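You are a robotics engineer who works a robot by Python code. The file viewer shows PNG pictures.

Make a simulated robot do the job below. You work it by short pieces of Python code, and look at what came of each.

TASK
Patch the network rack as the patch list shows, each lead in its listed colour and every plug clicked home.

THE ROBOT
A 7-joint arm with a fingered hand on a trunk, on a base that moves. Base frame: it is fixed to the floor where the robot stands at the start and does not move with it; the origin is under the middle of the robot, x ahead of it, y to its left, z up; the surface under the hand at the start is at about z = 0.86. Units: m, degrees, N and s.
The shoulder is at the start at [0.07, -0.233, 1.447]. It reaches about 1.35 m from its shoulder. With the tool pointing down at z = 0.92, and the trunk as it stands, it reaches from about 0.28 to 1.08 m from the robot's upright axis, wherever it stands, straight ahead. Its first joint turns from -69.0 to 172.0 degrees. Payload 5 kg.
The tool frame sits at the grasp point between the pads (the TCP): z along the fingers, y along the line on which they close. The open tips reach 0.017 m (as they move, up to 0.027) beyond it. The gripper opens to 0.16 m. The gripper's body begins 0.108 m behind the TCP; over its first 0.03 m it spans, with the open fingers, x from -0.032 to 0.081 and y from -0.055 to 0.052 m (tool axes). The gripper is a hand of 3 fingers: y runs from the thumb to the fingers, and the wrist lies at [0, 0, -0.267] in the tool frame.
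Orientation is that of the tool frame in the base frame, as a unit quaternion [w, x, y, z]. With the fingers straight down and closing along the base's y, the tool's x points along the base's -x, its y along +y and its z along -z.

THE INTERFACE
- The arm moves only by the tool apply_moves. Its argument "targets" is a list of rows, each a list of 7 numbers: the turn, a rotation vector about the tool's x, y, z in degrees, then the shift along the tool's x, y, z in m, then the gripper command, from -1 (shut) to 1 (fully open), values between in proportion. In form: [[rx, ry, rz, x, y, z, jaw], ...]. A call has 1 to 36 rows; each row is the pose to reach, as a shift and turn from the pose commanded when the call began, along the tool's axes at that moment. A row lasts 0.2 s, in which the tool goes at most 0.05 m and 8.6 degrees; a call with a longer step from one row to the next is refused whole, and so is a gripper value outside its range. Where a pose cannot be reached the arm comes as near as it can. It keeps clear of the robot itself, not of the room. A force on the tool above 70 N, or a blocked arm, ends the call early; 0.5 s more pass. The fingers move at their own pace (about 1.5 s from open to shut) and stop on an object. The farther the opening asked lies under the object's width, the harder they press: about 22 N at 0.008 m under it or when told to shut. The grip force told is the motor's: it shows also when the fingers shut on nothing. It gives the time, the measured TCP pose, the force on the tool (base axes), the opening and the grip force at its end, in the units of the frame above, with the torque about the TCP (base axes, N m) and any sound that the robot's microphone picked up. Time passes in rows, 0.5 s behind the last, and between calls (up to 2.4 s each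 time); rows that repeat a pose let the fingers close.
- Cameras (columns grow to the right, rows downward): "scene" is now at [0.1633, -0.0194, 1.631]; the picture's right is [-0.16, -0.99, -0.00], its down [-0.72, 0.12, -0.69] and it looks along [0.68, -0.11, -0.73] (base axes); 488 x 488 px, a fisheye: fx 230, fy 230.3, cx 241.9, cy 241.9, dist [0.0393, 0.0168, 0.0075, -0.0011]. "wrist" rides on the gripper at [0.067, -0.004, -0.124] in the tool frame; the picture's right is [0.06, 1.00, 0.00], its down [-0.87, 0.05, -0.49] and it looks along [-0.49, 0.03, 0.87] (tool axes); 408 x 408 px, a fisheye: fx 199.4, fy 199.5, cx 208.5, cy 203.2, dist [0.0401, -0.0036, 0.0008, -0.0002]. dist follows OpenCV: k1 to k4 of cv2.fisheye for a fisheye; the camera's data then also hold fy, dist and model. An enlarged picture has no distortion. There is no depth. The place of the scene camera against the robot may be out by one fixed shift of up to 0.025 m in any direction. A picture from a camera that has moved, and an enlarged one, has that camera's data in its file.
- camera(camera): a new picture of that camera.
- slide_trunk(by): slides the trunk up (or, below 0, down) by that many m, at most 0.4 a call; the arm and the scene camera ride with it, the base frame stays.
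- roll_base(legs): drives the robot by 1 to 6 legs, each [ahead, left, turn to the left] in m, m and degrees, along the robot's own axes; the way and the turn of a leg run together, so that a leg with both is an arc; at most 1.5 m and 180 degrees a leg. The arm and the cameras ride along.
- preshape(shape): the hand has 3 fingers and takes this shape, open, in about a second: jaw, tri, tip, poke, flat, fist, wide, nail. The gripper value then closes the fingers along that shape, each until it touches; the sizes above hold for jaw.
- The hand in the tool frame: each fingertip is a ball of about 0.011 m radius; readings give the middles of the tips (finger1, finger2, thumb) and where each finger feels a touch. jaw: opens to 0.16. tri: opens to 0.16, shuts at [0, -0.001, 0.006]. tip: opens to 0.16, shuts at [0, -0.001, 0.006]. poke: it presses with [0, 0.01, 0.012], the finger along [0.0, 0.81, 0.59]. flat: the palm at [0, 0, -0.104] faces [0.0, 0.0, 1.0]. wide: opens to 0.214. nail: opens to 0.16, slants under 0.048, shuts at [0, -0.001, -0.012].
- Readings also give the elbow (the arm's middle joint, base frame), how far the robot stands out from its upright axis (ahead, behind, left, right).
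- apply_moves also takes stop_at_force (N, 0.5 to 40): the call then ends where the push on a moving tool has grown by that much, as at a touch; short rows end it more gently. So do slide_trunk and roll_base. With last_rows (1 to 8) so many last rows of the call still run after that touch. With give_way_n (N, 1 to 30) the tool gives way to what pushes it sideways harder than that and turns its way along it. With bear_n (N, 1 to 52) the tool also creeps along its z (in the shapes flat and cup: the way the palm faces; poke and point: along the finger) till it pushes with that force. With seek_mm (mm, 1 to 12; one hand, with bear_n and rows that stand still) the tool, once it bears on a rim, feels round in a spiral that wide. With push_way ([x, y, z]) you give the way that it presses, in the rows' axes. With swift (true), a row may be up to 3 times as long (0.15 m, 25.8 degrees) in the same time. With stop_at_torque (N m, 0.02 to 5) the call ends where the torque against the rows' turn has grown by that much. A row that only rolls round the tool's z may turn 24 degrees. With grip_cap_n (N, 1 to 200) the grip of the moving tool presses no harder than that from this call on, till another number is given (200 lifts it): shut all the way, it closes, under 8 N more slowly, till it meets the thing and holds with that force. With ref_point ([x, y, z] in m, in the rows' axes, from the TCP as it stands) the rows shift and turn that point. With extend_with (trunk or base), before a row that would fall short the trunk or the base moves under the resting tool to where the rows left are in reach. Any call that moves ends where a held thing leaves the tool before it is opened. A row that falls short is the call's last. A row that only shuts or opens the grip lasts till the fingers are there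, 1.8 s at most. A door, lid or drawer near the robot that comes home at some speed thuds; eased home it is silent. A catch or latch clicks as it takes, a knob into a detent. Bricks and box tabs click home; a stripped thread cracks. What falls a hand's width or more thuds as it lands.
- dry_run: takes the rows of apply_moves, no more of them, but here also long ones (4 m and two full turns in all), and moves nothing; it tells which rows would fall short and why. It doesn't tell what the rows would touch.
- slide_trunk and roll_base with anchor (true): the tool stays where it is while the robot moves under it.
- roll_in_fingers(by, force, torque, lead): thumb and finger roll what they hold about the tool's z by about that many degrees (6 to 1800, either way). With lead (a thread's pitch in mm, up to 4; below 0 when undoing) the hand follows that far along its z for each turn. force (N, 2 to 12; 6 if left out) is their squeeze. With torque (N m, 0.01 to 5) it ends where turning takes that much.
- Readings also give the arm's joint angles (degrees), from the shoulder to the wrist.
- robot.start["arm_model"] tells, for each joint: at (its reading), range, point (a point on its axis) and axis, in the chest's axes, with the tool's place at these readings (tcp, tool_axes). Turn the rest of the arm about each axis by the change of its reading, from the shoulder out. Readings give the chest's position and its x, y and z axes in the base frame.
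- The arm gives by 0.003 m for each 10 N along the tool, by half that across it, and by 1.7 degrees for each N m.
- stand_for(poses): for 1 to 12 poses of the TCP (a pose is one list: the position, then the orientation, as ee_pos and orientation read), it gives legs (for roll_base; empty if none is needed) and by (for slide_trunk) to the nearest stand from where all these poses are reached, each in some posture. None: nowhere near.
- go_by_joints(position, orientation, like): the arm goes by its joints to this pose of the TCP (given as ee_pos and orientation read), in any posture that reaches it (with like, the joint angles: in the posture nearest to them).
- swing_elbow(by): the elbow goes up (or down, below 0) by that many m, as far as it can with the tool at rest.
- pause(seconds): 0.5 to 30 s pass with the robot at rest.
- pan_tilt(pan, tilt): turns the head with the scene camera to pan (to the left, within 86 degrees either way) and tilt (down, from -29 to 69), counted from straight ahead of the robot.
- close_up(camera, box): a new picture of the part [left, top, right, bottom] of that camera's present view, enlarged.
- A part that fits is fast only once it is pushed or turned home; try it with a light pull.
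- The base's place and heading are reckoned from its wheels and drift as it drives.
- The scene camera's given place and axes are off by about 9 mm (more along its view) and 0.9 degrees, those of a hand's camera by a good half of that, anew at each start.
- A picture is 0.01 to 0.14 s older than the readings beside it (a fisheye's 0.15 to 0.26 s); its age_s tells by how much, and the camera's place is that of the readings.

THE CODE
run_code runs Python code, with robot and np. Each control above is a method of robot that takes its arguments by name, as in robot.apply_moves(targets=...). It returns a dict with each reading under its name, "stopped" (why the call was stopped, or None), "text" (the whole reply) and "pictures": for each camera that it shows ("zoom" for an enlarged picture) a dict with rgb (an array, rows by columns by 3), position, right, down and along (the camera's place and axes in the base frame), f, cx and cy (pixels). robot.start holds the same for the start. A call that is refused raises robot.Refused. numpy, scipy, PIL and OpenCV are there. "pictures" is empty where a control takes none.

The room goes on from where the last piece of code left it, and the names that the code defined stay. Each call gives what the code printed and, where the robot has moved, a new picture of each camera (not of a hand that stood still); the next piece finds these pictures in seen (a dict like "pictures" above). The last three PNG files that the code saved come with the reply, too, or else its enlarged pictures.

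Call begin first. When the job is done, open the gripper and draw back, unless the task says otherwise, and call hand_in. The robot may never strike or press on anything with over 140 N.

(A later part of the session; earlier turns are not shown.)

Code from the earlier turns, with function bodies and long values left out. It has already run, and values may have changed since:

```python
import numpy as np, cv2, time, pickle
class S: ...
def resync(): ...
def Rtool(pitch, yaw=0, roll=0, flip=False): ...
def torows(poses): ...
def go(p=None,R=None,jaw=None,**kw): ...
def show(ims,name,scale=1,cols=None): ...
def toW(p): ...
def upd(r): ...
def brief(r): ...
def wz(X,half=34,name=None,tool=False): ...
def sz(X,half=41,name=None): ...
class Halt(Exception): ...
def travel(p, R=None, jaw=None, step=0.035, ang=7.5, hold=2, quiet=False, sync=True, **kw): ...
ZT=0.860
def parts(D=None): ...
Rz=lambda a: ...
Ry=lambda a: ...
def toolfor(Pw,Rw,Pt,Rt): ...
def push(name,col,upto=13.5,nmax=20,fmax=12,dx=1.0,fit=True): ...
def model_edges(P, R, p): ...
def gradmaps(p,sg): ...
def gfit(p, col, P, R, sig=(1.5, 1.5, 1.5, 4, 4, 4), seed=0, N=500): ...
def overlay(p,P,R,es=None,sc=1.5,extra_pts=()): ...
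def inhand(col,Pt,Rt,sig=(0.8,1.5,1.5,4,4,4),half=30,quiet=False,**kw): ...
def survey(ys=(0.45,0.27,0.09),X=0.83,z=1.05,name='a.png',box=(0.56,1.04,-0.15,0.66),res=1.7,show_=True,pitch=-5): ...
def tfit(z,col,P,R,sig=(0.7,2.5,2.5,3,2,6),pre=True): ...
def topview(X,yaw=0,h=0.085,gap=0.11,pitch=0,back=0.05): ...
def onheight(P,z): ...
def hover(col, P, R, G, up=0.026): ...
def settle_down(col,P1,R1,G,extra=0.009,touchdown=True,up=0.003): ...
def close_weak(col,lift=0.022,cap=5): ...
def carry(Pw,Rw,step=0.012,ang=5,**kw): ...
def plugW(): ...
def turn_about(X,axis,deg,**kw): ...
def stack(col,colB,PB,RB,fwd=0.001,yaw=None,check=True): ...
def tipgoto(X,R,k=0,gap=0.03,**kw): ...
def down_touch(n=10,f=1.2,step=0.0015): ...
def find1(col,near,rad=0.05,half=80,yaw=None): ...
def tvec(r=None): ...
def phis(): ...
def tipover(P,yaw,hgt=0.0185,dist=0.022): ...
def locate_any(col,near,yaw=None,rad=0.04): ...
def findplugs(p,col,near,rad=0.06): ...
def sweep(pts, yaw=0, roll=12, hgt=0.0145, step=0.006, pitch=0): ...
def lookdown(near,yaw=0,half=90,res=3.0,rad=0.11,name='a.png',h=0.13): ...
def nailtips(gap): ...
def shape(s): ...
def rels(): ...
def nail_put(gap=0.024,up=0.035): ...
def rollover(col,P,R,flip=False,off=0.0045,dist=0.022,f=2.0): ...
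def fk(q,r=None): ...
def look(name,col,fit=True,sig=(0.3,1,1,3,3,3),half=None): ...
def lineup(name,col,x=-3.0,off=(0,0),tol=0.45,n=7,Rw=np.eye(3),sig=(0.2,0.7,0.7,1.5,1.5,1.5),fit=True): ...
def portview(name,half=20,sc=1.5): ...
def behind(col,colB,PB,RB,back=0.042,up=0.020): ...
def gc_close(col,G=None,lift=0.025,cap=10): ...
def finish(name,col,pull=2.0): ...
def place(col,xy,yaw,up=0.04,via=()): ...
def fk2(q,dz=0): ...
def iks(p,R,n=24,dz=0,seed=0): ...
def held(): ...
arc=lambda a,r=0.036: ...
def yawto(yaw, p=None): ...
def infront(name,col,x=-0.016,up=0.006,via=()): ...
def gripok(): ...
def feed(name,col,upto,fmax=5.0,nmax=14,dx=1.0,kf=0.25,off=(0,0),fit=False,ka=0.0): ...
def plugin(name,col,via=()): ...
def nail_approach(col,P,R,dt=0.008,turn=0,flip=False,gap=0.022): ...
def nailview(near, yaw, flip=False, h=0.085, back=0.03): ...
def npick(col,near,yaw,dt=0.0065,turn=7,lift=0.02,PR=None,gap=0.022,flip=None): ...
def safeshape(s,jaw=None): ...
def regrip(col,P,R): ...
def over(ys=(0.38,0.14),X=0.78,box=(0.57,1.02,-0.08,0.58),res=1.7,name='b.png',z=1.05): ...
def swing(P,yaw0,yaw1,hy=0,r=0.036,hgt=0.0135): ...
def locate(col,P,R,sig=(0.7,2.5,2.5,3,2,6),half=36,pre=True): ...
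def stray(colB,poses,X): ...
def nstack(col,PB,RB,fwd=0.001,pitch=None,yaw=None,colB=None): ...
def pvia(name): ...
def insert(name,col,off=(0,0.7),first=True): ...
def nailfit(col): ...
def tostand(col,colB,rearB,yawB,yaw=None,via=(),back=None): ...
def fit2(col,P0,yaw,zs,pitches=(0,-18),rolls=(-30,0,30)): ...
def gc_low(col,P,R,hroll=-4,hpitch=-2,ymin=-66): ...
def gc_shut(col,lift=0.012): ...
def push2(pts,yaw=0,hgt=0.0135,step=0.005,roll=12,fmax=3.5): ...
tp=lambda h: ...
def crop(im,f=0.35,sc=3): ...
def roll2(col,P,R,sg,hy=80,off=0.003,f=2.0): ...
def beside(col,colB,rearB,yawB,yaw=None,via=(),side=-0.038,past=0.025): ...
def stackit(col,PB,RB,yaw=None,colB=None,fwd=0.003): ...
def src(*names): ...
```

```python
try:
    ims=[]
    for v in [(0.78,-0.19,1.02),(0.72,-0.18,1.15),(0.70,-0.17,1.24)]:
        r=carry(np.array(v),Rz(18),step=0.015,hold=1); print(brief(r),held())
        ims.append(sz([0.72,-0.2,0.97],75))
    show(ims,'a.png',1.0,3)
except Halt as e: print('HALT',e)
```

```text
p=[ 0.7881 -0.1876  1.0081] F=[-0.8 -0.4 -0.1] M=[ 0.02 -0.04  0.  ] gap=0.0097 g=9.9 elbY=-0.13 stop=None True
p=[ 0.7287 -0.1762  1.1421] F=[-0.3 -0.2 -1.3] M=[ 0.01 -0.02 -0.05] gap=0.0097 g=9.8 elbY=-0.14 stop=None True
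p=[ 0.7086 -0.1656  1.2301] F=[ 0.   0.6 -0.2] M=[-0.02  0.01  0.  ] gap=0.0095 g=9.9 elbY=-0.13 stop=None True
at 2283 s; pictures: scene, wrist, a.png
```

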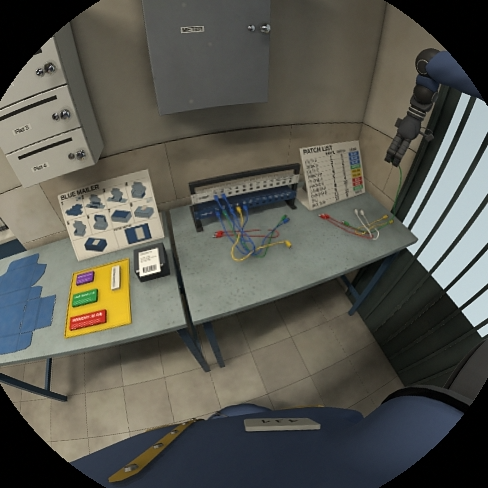

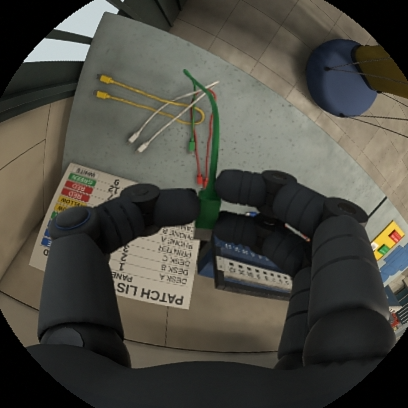

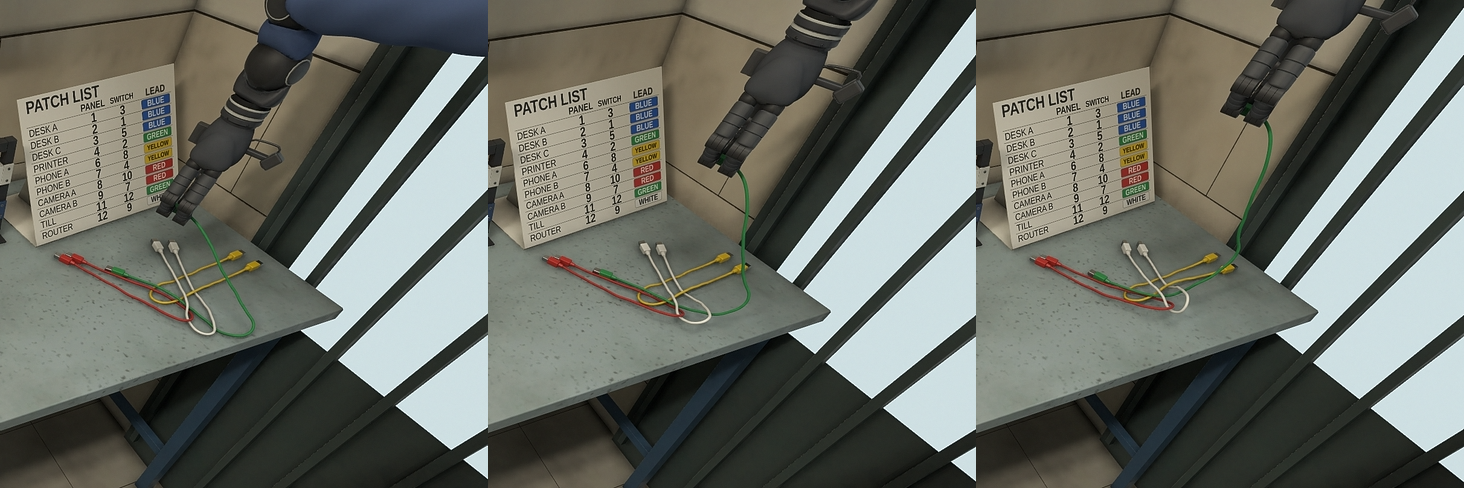

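```python
try:
    ims=[]
    for v in [(0.70,-0.17,1.30),(0.70,-0.17,1.35),(0.70,-0.17,1.40)]:
        r=carry(np.array(v),Rz(18),step=0.01,hold=1); print(brief(r),held())
        ims.append(sz([0.70,-0.2,0.95],55))
    show(ims,'a.png',1.0,3)
except Halt as e: print('HALT',e)
```

```text
p=[ 0.7069 -0.1652  1.2907] F=[ 0.4  0.  -0.3] M=[-0.01 -0.05 -0.04] gap=0.0095 g=10.1 elbY=-0.11 stop=None True
p=[ 0.709  -0.1661  1.3095] F=[-0.3 -0.6  0.1] M=[-0.   -0.02  0.01] gap=0.0095 g=9.9 elbY=-0.10 stop=None ['touch: [[0.014, 0.0049, -0.0112], [-0.014, 0.0063, -0.0126], [-0.001, -0.0067, -0.0123]]', 'out of reach, approached as far as the arm can: row 3 (row 3: joint 3, 5 at its end (1 is at the shoulder); short by 0.012 m and 0.0 degrees)']
HALT fell short
at 2288 s; pictures: scene, wrist, 3877_zoom.png
```

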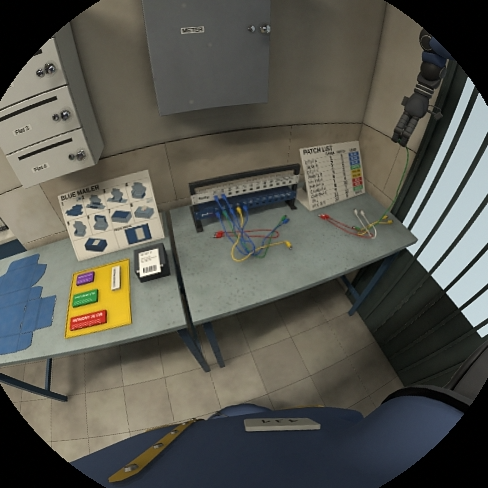

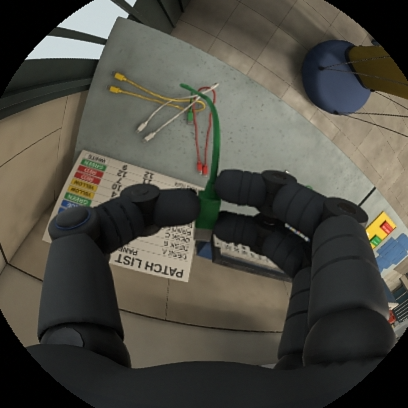

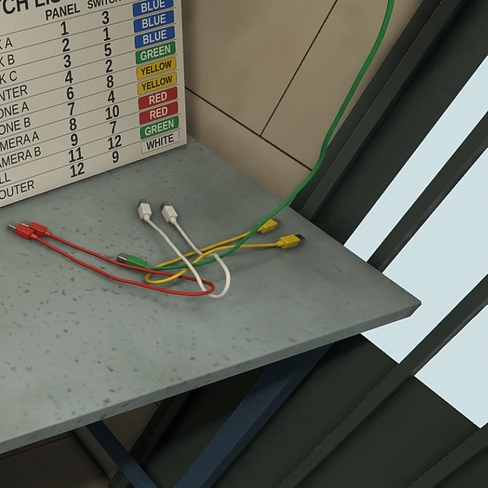

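```python
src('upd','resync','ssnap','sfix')
print(S.r['text'][:900])
ims=[]
for k in range(2):
    r=upd(robot.slide_trunk(by=0.05)); resync(); print(brief(r),held()); ims+=[sz([0.70,-0.2,0.93],45)]
ims.append(wz([0.70,-0.18,0.88],50))
show(ims,'a.png',1.1,3)
```

```text
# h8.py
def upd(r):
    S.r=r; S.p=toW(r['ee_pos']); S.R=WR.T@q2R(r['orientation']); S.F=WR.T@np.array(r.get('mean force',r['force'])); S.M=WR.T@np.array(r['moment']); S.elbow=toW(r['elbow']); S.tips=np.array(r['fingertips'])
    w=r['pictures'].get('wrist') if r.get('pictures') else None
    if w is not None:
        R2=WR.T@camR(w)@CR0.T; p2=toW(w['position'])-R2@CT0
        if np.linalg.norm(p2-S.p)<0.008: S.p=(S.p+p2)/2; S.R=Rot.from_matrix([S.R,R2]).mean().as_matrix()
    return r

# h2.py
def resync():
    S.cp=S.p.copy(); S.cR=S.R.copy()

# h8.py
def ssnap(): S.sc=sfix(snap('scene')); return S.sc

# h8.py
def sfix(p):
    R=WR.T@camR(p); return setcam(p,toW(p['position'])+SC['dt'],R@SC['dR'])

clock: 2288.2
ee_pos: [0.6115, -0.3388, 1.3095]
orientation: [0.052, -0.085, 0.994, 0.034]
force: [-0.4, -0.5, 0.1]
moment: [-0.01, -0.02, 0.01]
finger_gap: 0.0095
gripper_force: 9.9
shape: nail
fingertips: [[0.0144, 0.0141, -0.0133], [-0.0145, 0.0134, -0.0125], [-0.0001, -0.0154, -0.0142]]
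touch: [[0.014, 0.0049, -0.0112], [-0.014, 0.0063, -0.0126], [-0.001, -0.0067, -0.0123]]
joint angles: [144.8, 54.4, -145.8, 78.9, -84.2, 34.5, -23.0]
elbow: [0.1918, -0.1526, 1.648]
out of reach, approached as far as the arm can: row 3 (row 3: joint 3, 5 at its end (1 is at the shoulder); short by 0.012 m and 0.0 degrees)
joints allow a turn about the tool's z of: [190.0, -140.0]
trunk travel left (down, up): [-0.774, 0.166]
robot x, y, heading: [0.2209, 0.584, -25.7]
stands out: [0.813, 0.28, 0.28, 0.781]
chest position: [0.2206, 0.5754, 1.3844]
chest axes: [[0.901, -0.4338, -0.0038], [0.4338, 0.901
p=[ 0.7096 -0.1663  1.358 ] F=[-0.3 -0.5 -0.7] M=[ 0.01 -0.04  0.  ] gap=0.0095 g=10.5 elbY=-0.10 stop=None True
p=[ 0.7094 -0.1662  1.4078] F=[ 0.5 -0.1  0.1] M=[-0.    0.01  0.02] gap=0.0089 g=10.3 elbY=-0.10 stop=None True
at 2292 s; pictures: scene, wrist, a.png
```

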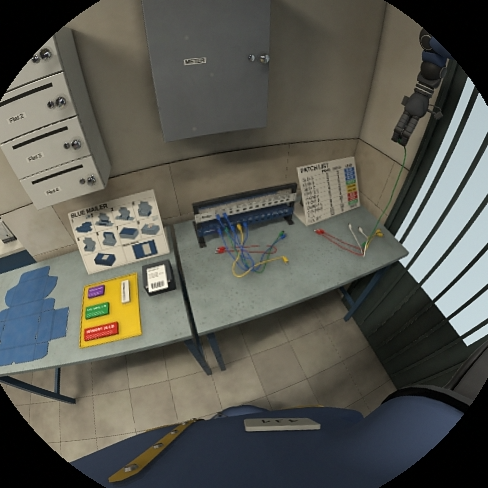

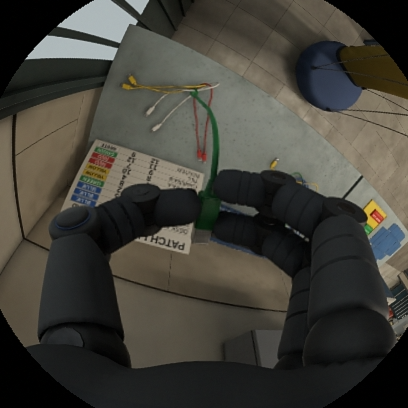

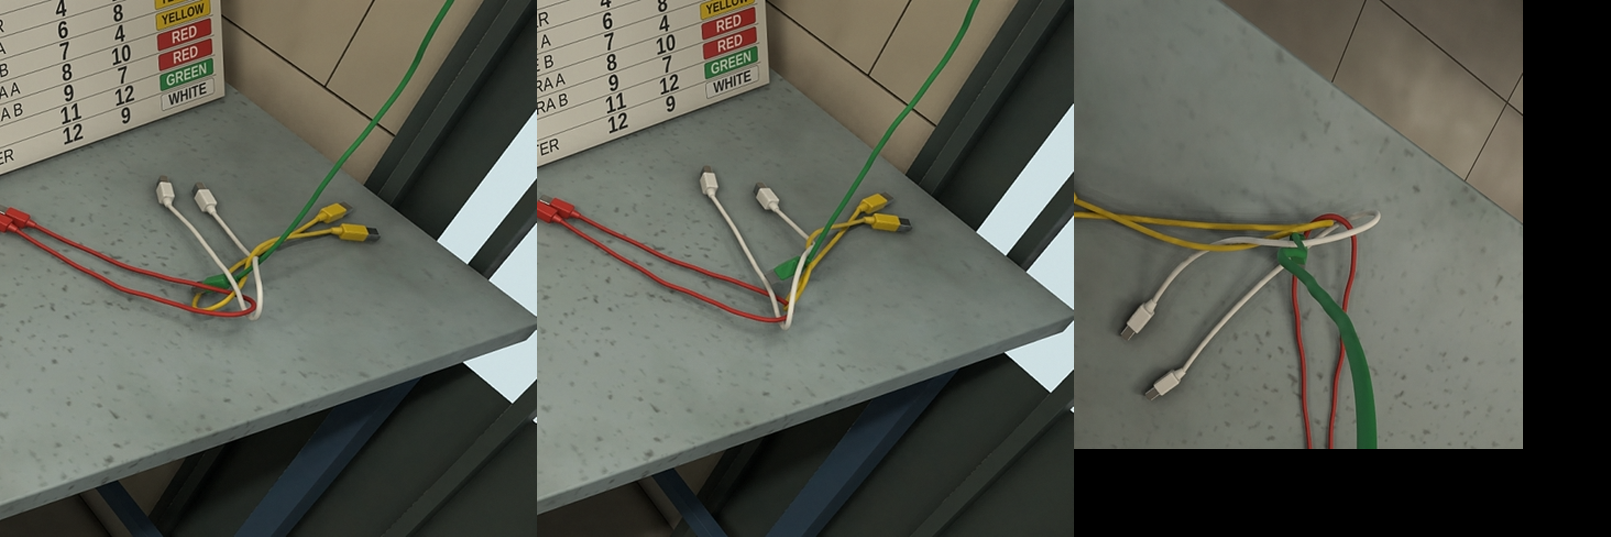

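```python
ims=[sz([0.68,-0.2,0.91],25),wz([0.68,-0.19,0.90],25)]
r=upd(robot.slide_trunk(by=0.03)); resync(); print(brief(r),held()); ims+=[sz([0.68,-0.2,0.92],25),wz([0.68,-0.19,0.90],25)]
show(ims,'a.png',1.3,4)
```

```text
p=[ 0.7104 -0.1667  1.4373] F=[-0.6  0.3  0.4] M=[ 0.05 -0.01  0.02] gap=0.0089 g=10.4 elbY=-0.10 stop=None True
at 2293 s; pictures: scene, wrist
```

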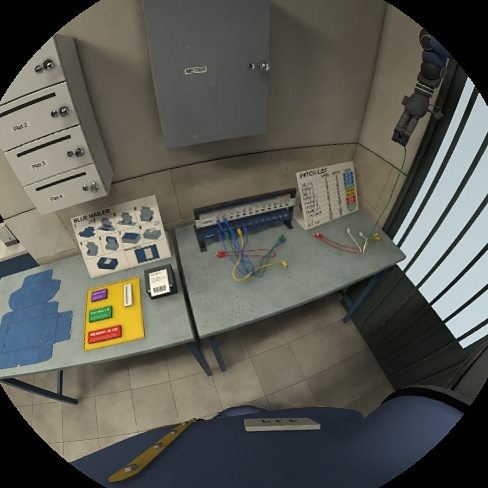

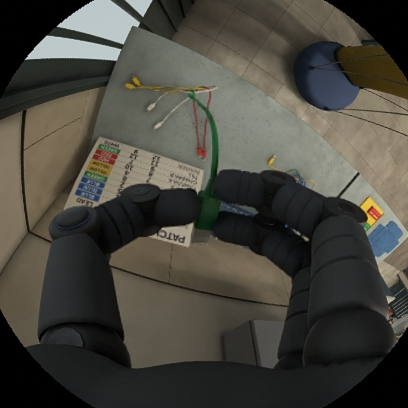

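```python
show(ims,'a.png',1.2,2)
```

```text
at 2293 s; pictures: a.png
```

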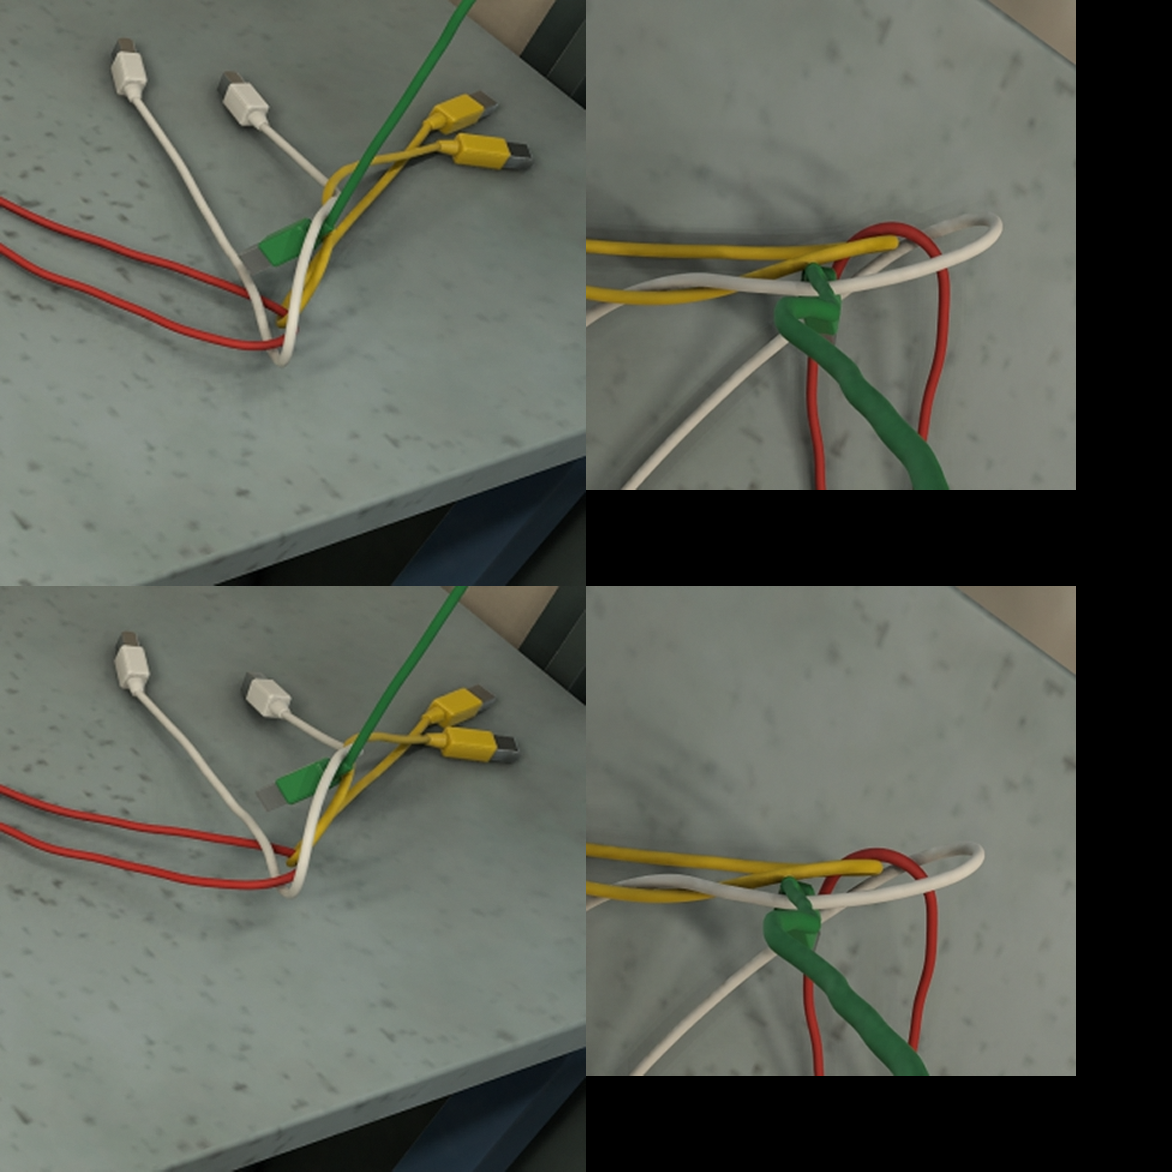

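```python
ims=[]
try:
    for a in (60,105,140):
        r=travel(S.p+[0,0,-0.004],Rtool(0,yaw=a),quiet=True,hold=3); print(brief(r),held()); ims+=[sz([0.68,-0.2,0.92],28)]
except Halt as e: print('HALT',e)
show(ims,'a.png',1.2,3)
```

```text
p=[ 0.7116 -0.1653  1.4344] F=[-0.1 -0.3 -0.2] M=[ 0.04 -0.03  0.01] gap=0.0089 g=10.3 elbY=-0.09 stop=None True
p=[ 0.7132 -0.1616  1.43  ] F=[ 0.1  0.  -0.3] M=[ 0.02 -0.    0.  ] gap=0.0089 g=9.8 elbY=-0.09 stop=None True
p=[ 0.7172 -0.1623  1.4268] F=[-0.1 -0.1 -0.5] M=[ 0.01 -0.02 -0.01] gap=0.0089 g=9.8 elbY=-0.08 stop=None True
at 2302 s; pictures: scene, wrist, a.png
```

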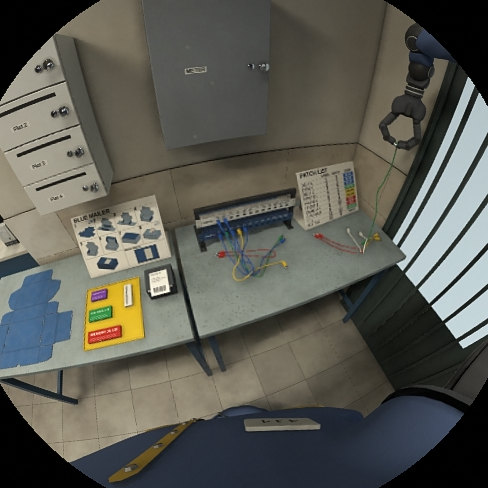

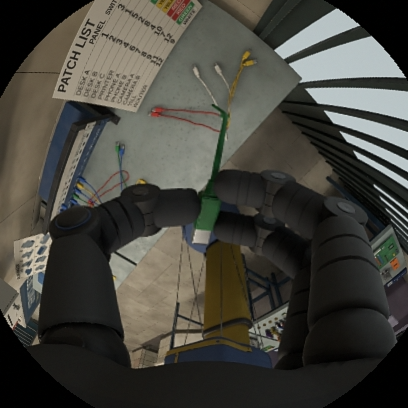

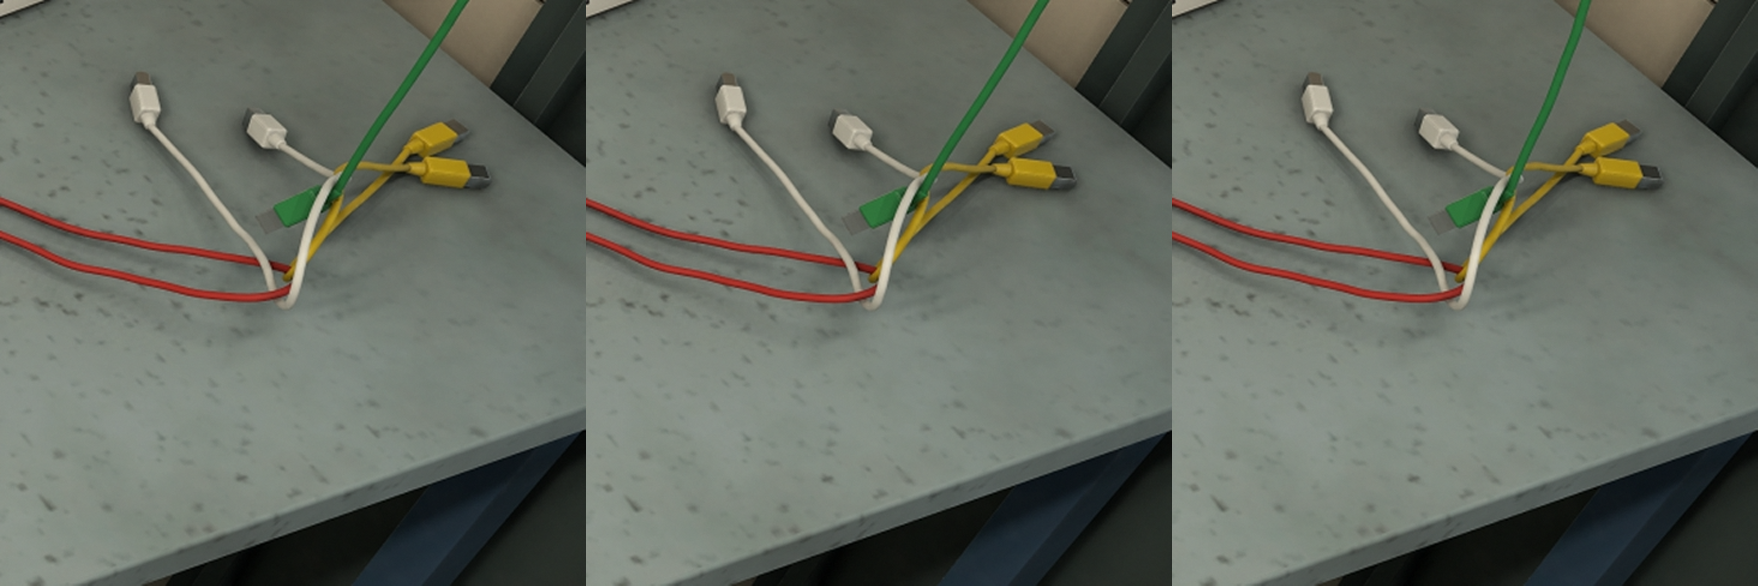

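```python
ims=[]
try:
    travel(S.p+[0,0,-0.01],Rtool(0,yaw=80),quiet=True,hold=0); travel(S.p,Rtool(0,yaw=18),quiet=True,hold=0)
    for p in ([0.64,-0.15,1.41],[0.58,-0.13,1.39],[0.53,-0.12,1.37]):
        r=travel(p,quiet=True,hold=2,step=0.015); print(brief(r),held()); ims+=[sz([0.68,-0.2,0.92],30)]
except Halt as e: print('HALT',e)
show(ims,'a.png',1.2,3)
```

```text
p=[ 0.7125 -0.1602  1.4153] F=[-0.3  0.1 -0.1] M=[-0.01 -0.   -0.03] gap=0.0089 g=9.7 elbY=-0.09 stop=None ['touch: [[0.0127, 0.005, -0.0059], [-0.0124, 0.0055, -0.0135], [-0.0019, -0.007, -0.0116]]', 'out of reach, approached as far as the arm can: row 1 (row 1: joint 3, 5 at its end (1 is at the shoulder); short by 0.008 m and 1.0 degrees)']
HALT fell short
Traceback (most recent call last):
  File "code197", line 7, in <module>
    show(ims,'a.png',1.2,3)
    ~~~~^^^^^^^^^^^^^^^^^^^
ValueError: max() iterable argument is empty
at 2309 s; pictures: scene, wrist
```

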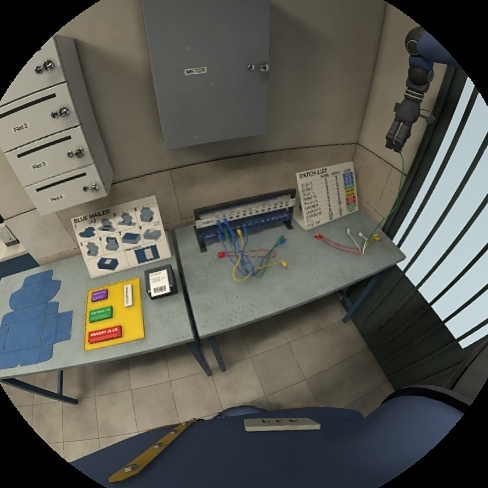

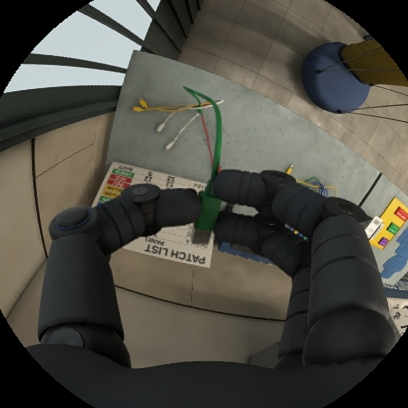

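```python
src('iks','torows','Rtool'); print(toW([0.2209,0.584,0]), S.r['joint angles'])
def dry(pts):
    resync(); r=robot.dry_run(targets=torows([(np.array(p),R,S.jaw) for p,R in pts])); print(r['text'][:400])
dry([([0.66,-0.15,1.30],Rtool(0,yaw=18)),([0.55,-0.15,1.25],Rtool(0,yaw=18)),([0.45,-0.15,1.2],Rtool(0,yaw=18)),([0.40,-0.15,1.15],Rtool(0,yaw=18))])
show([sz([0.68,-0.2,0.92],25),wz([0.68,-0.19,0.90],25)],'a.png',1.3,2)
```

```text
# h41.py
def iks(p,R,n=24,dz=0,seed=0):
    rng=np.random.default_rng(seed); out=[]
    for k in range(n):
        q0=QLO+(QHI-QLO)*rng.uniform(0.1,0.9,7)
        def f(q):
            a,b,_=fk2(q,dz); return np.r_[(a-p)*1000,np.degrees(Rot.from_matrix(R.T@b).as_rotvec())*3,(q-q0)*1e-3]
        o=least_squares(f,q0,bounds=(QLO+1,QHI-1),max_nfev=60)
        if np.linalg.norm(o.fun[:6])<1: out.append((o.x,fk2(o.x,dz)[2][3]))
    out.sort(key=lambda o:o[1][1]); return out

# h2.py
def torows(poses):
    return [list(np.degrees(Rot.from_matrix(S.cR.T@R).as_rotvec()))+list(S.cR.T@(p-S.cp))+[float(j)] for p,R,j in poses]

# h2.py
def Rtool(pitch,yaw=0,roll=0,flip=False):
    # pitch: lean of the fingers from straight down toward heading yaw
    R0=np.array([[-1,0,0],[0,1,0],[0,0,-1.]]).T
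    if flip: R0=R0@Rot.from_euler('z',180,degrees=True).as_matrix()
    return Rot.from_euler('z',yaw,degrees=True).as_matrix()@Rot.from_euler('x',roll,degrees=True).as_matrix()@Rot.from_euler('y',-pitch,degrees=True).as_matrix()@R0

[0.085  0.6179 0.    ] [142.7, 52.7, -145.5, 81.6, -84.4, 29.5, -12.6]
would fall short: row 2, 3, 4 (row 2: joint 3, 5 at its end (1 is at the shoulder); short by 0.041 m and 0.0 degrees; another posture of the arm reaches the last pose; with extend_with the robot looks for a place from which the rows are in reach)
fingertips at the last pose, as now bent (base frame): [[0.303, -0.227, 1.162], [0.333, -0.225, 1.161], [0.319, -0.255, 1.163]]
at 2309 s; pictures: scene, wrist, a.png
```

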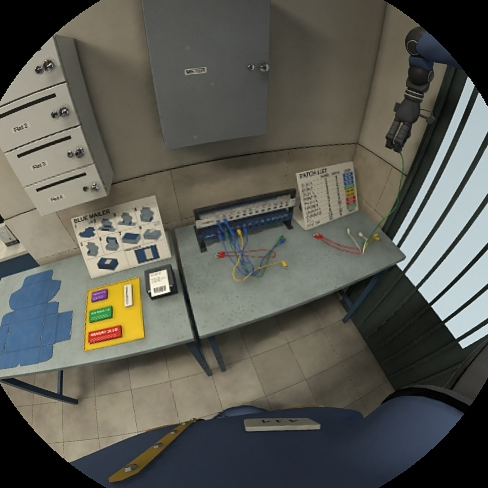

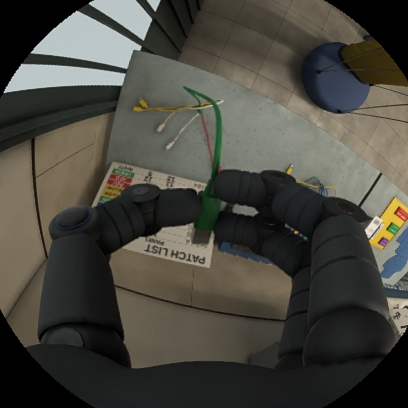

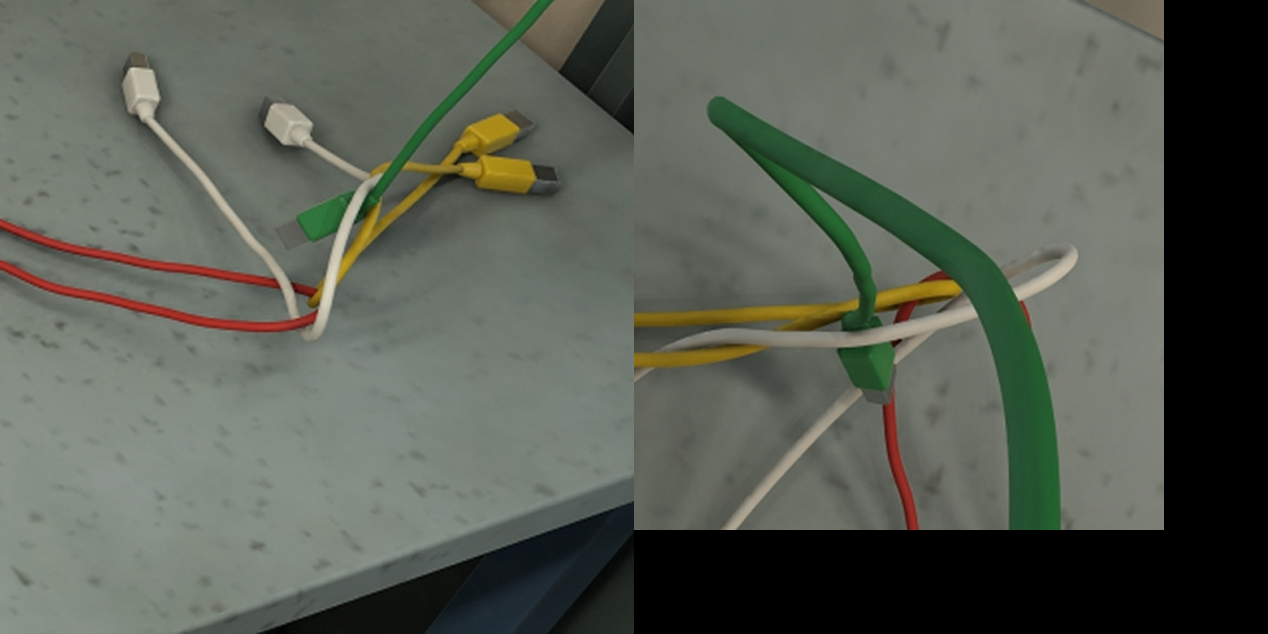

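```python
Rq=lambda a,hd: Rz(hd)@Ry(-a)@Rz(-hd)@Rtool(0,yaw=18)
for a,hd in [(0,0),(20,0),(20,-45),(20,45),(35,-20),(-20,-45)]:
    print(a,hd,end=' '); resync(); r=robot.dry_run(targets=torows([(np.array(p),Rq(a,hd),S.jaw) for p in ([0.74,-0.15,1.42],[0.74,-0.15,1.48],[0.74,-0.15,1.54],[0.74,-0.15,1.60])])); print(r['text'][:130].split('\n')[0])
```

```text
0 0 would fall short: row 2, 3, 4 (row 2: joint 3, 5 at its end (1 is at the shoulder); short by 0.042 m and 1.0 degrees; another post
20 0 every row is in reach
20 -45 every row is in reach
20 45 would fall short: row 4 (row 4: joint 3, 5 at its end (1 is at the shoulder); short by 0.021 m and 1.0 degrees; another posture of
35 -20 every row is in reach
-20 -45 would fall short: row 1, 2, 3, 4 (row 1: joint 3, 5 at its end (1 is at the shoulder); short by 0.028 m and 20.0 degrees; another
at 2309 s; pictures: scene, wrist
```

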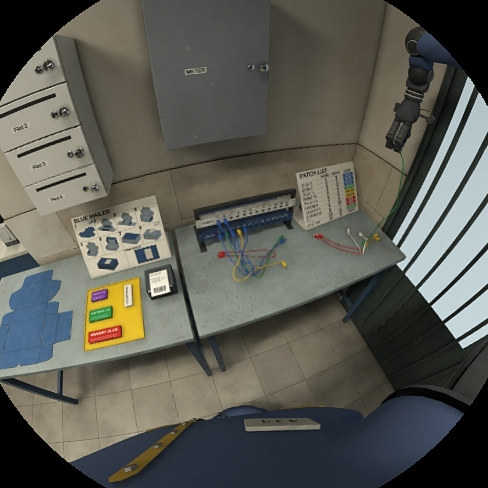

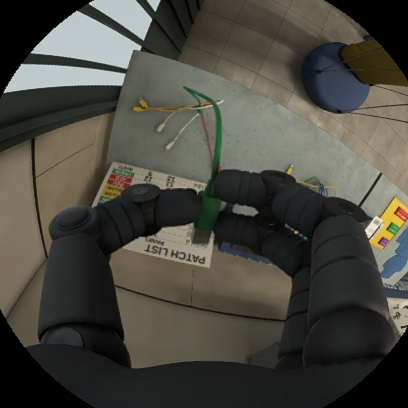

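```python
ims=[]
try:
    travel([0.72,-0.16,1.405],Rq(28,-20),quiet=True,hold=0)
    for p in ([0.66,-0.16,1.43],[0.65,-0.16,1.46],[0.65,-0.16,1.485]):
        r=travel(p,Rq(28,-20),quiet=True,hold=2,step=0.012); print(brief(r),held()); ims+=[sz([0.68,-0.2,0.93],30)]
except Halt as e: print('HALT',e)
if ims: show(ims,'a.png',1.2,3)
```

```text
p=[ 0.6589 -0.1594  1.4312] F=[-0.5  0.2 -0.2] M=[ 0.01  0.   -0.03] gap=0.0089 g=10.2 elbY=-0.18 stop=None True
p=[ 0.6498 -0.1587  1.4604] F=[-0.2 -0.  -0.6] M=[-0.01  0.02  0.01] gap=0.0088 g=10.1 elbY=-0.17 stop=None True
p=[ 0.6505 -0.1611  1.4846] F=[ 0.2  0.1 -0.3] M=[ 0.05 -0.01 -0.01] gap=0.0088 g=10.5 elbY=-0.16 stop=None True
at 2319 s; pictures: scene, wrist, a.png
```

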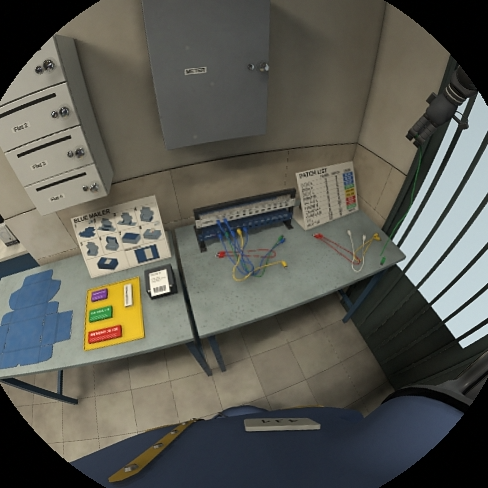

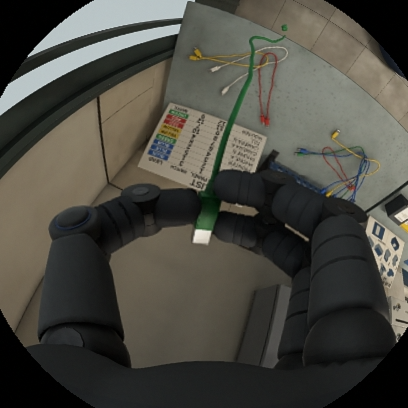

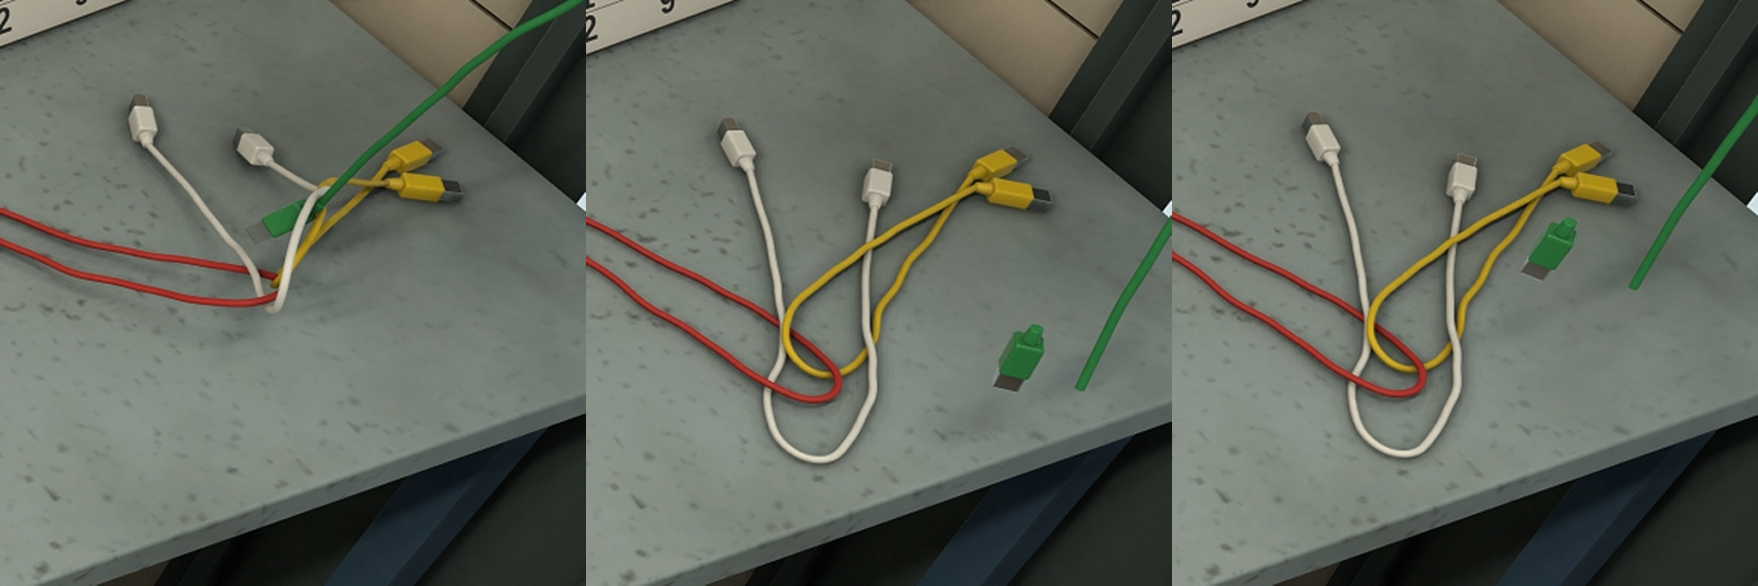

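```python
r=travel([0.80,-0.02,1.485],Rq(15,-20),quiet=True,hold=2,step=0.012); print(brief(r),held())
ims=[]
for k in range(3):
    r=upd(robot.pause(seconds=2.3)); ims.append(sz([0.70,-0.03,0.95],40))
show(ims,'a.png',1.2,3)
```

```text
p=[ 0.7996 -0.0204  1.4838] F=[-0.1  0.2 -0.3] M=[-0.02 -0.01  0.  ] gap=0.0089 g=10.4 elbY=-0.08 stop=None True
at 2340 s; pictures: scene, wrist, a.png
```

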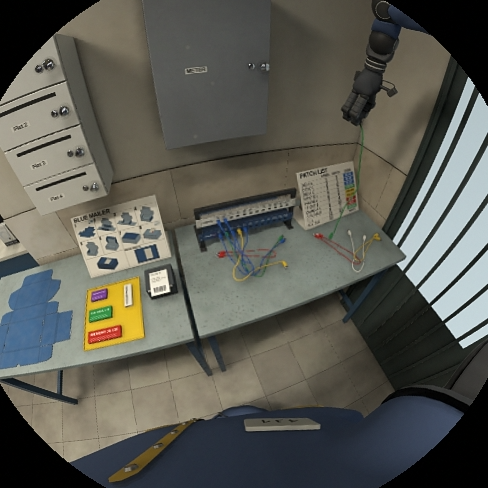

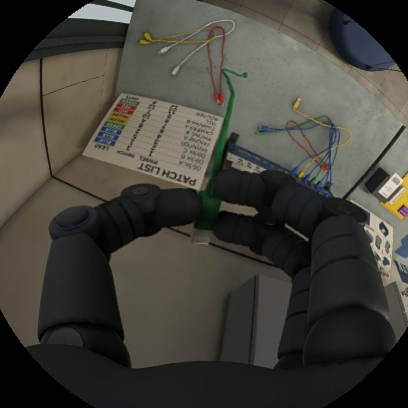

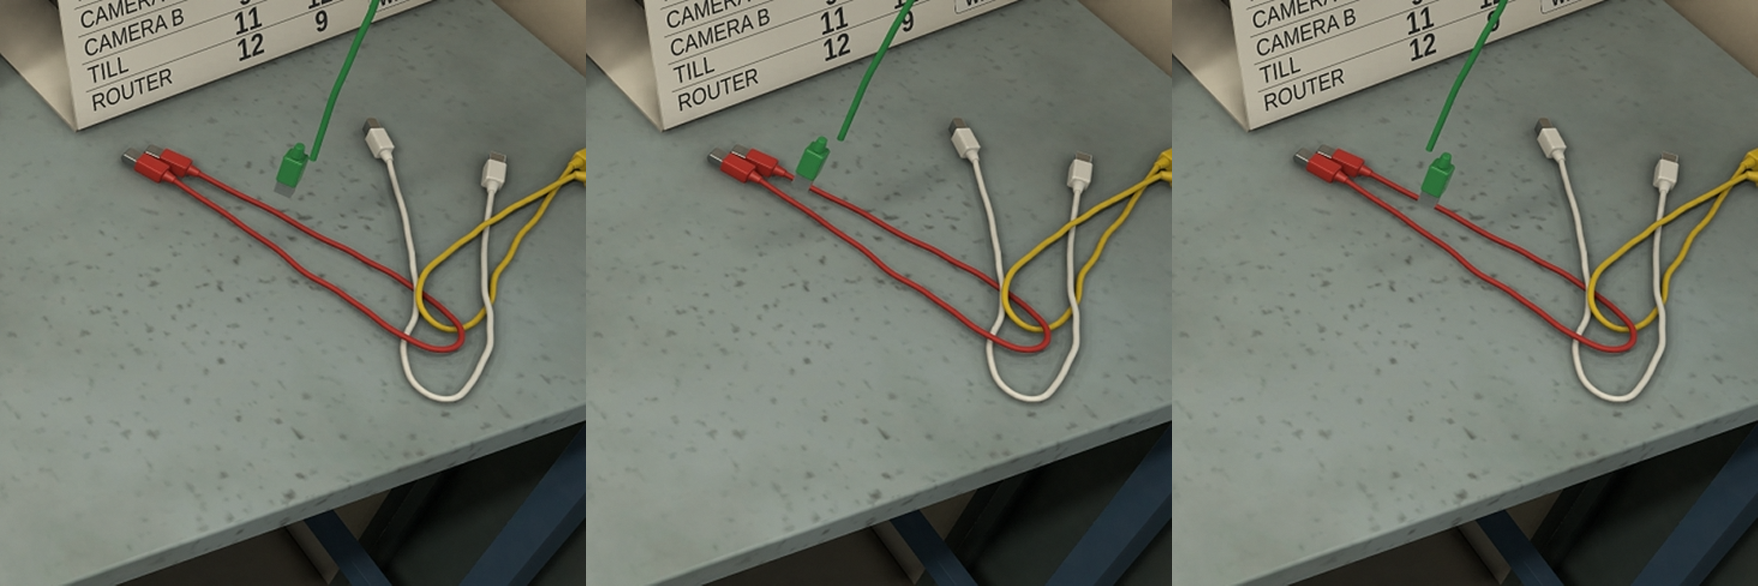

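```python
code='''
from scipy.interpolate import splprep, splev
def laypath(pts,L=0.55,n=16,zend=0.03):
    # pts: wanted course on the table, from the hanging plug to the held one; gives poses of the held plug
    tck,u=splprep(np.array(pts).T,s=0,k=3); uu=np.linspace(0,1,400); c=np.array(splev(uu,tck)).T; s=np.r_[0,np.cumsum(np.linalg.norm(np.diff(c,axis=0),axis=1))]
    t=np.gradient(c,axis=0); hd=np.degrees(np.unwrap(np.arctan2(t[:,1],t[:,0]))); tot=s[-1]; out=[]
    at=lambda x: np.array([np.interp(x,s,c[:,0]),np.interp(x,s,c[:,1])])
    for si in np.linspace(0,tot-0.07,n):
        l=(tot-si)*L/tot; d=min(0.13,l*0.72); h=max(np.interp(l,[0.07,0.12,0.2,0.55],[0.03,0.065,0.135,0.48]),zend)
        a=np.interp(si+d*0.6,s,hd); xy=at(si+d*0.5)+d*0.5*np.array([np.cos(np.radians(a)),np.sin(np.radians(a))])
        out.append((xy[0],xy[1],ZT+h,np.interp(si+d,s,hd)))
    out.append((c[-1,0],c[-1,1],ZT+zend,hd[-1])); print('course %.3f m'%tot); return out
'''
open('h63.py','w').write(code); exec(code)
LPa=laypath([(0.675,0.32),(0.668,0.2),(0.665,0.08),(0.68,0.01),(0.73,-0.025),(0.79,-0.015),(0.85,0.035)])
print(np.round(LPa,3))
resync(); pts=[(0.675,0.26,1.44,-60)]+LPa
r=robot.dry_run(targets=torows([toolfor(np.array(v[:3]),Rz(v[3]),S.Pt,S.Rt)+(S.jaw,) for v in pts])); print(r['text'][:400])
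```

```text
course 0.516 m
[[  0.667   0.19    1.34  -93.232]
 [  0.666   0.161   1.309 -92.425]
 [  0.664   0.131   1.278 -91.256]
 [  0.664   0.101   1.246 -89.773]
 [  0.664   0.071   1.215 -87.714]
 [  0.665   0.042   1.184 -79.433]
 [  0.669   0.012   1.153 -61.06 ]
 [  0.683  -0.016   1.121 -39.038]
 [  0.713  -0.035   1.09  -18.125]
 [  0.747  -0.042   1.059   5.05 ]
 [  0.781  -0.035   1.028  21.95 ]
 [  0.811  -0.015   0.996  33.628]
 [  0.828   0.002   0.968  40.629]
 [  0.832   0.009   0.941  42.758]
 [  0.836   0.016   0.915  44.912]
 [  0.84    0.022   0.893  47.139]
 [  0.85    0.035   0.89   52.877]]
every row is in reach
fingertips at the last pose, as now bent (base frame): [[0.788, -0.183, 0.891], [0.808, -0.161, 0.893], [0.819, -0.193, 0.892]]
at 2341 s; pictures: scene, wrist
```

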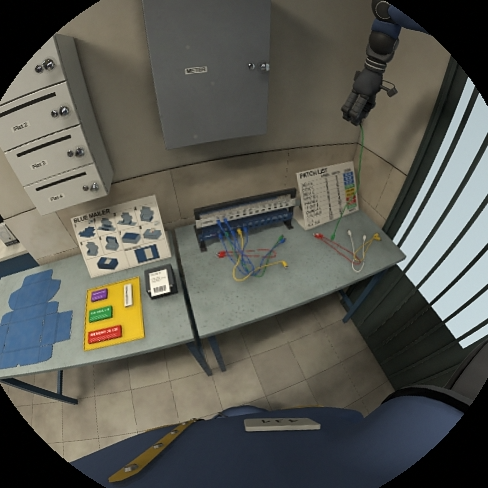

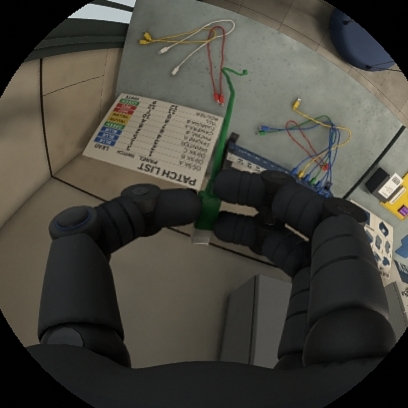

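```python
try:
    for v in [(0.74,0.10,1.47,-30),(0.68,0.28,1.45,-90)]: carry(np.array(v[:3]),Rz(v[3]),step=0.012,ang=4,hold=0)
    upd(robot.pause(seconds=3)); ims=[sz([0.68,0.3,0.9],45)]
    for v in [(0.678,0.275,1.41,-90),(0.675,0.25,1.385,-90)]+LPa[:5]: carry(np.array(v[:3]),Rz(v[3]),step=0.012,ang=5,hold=0)
    go(hold=2,quiet=True); print(brief(S.r),held()); ims.append(sz([0.68,0.25,0.9],55)); show(ims,'a.png',1.3,2)
except Halt as e: print('HALT',e)
```

```text
p=[0.6644 0.0632 1.2065] F=[ 0.   0.1 -0.1] M=[-0.02  0.    0.01] gap=0.0089 g=10.2 elbY=-0.12 stop=None True
at 2366 s; pictures: scene, wrist, a.png
```

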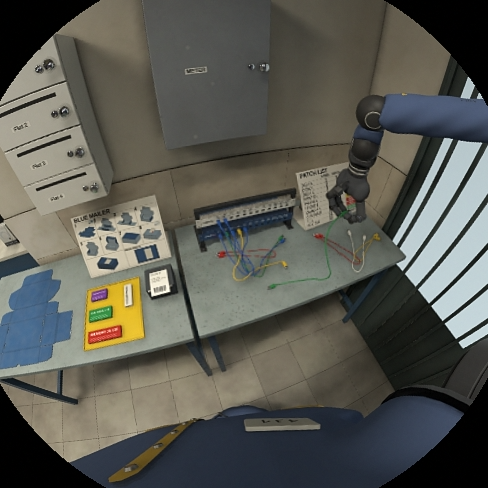

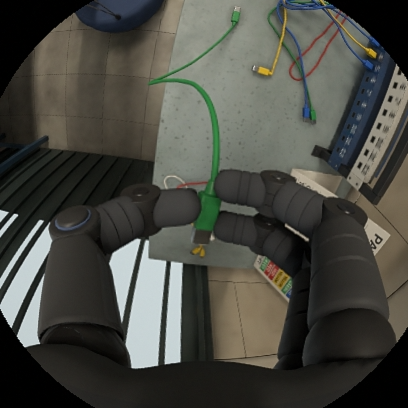

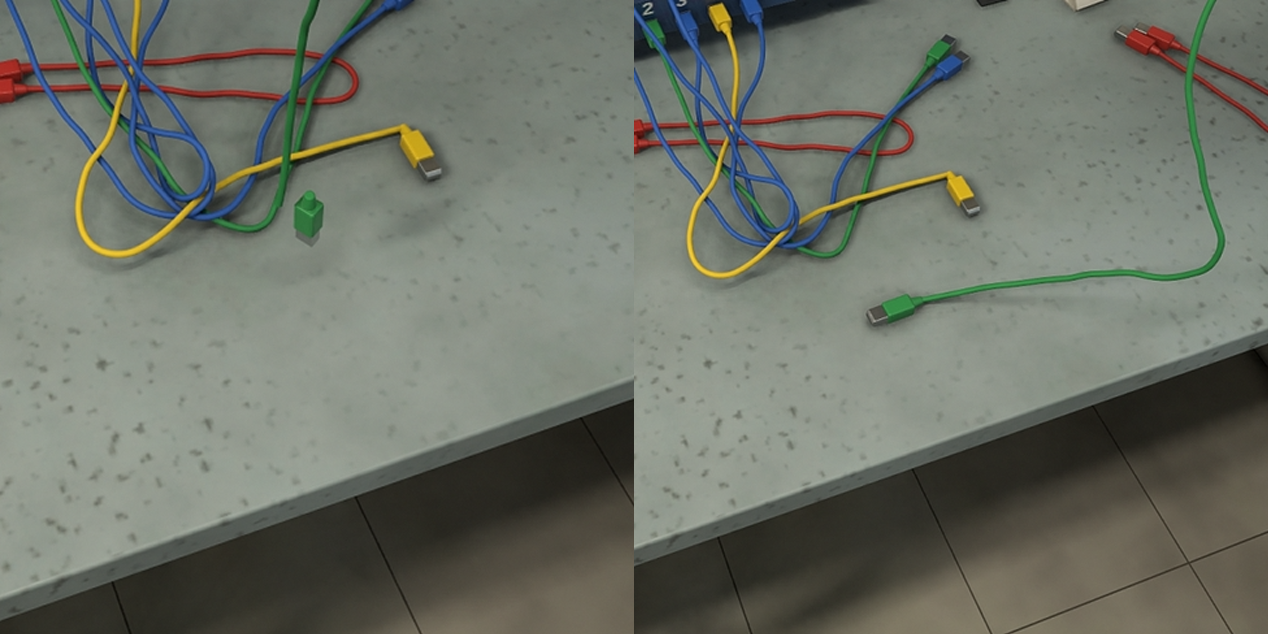

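```python
try:
    for v in LPa[6:]: carry(np.array([max(v[0],0.69),v[1],v[2]]),Rz(v[3]),step=0.012,ang=5,hold=0)
    go(hold=2,quiet=True); print(brief(S.r),held())
    r=upd(robot.slide_trunk(by=-0.13,anchor=True)); resync(); print(brief(r),held(),r['trunk travel left (down, up)'] if 'trunk travel left (down, up)' in r else '')
    im=nailfit('green'); show([im,sz([0.75,0.1,0.87],70)],'a.png',1.3,2)
except Halt as e: print('HALT',e)
```

```text
p=[0.8526 0.0418 0.8808] F=[ 0.1 -0.   0. ] M=[-0.01  0.03 -0.02] gap=0.0089 g=9.5 elbY=-0.04 stop=None True
p=[0.8535 0.0408 0.88  ] F=[ 0.5 -0.2  0. ] M=[-0.02 -0.03  0.02] gap=0.0089 g=10.3 elbY=-0.06 stop=None True [-0.772, 0.168]
 in hand [51.5 -6.4 -1.4] q [0.55 0.54] [[-9.6, 9.8, 3.9], [19.8, 14.8, 3.5], [9.6, -15.7, 2.3]]
at 2386 s; pictures: scene, wrist, a.png
```

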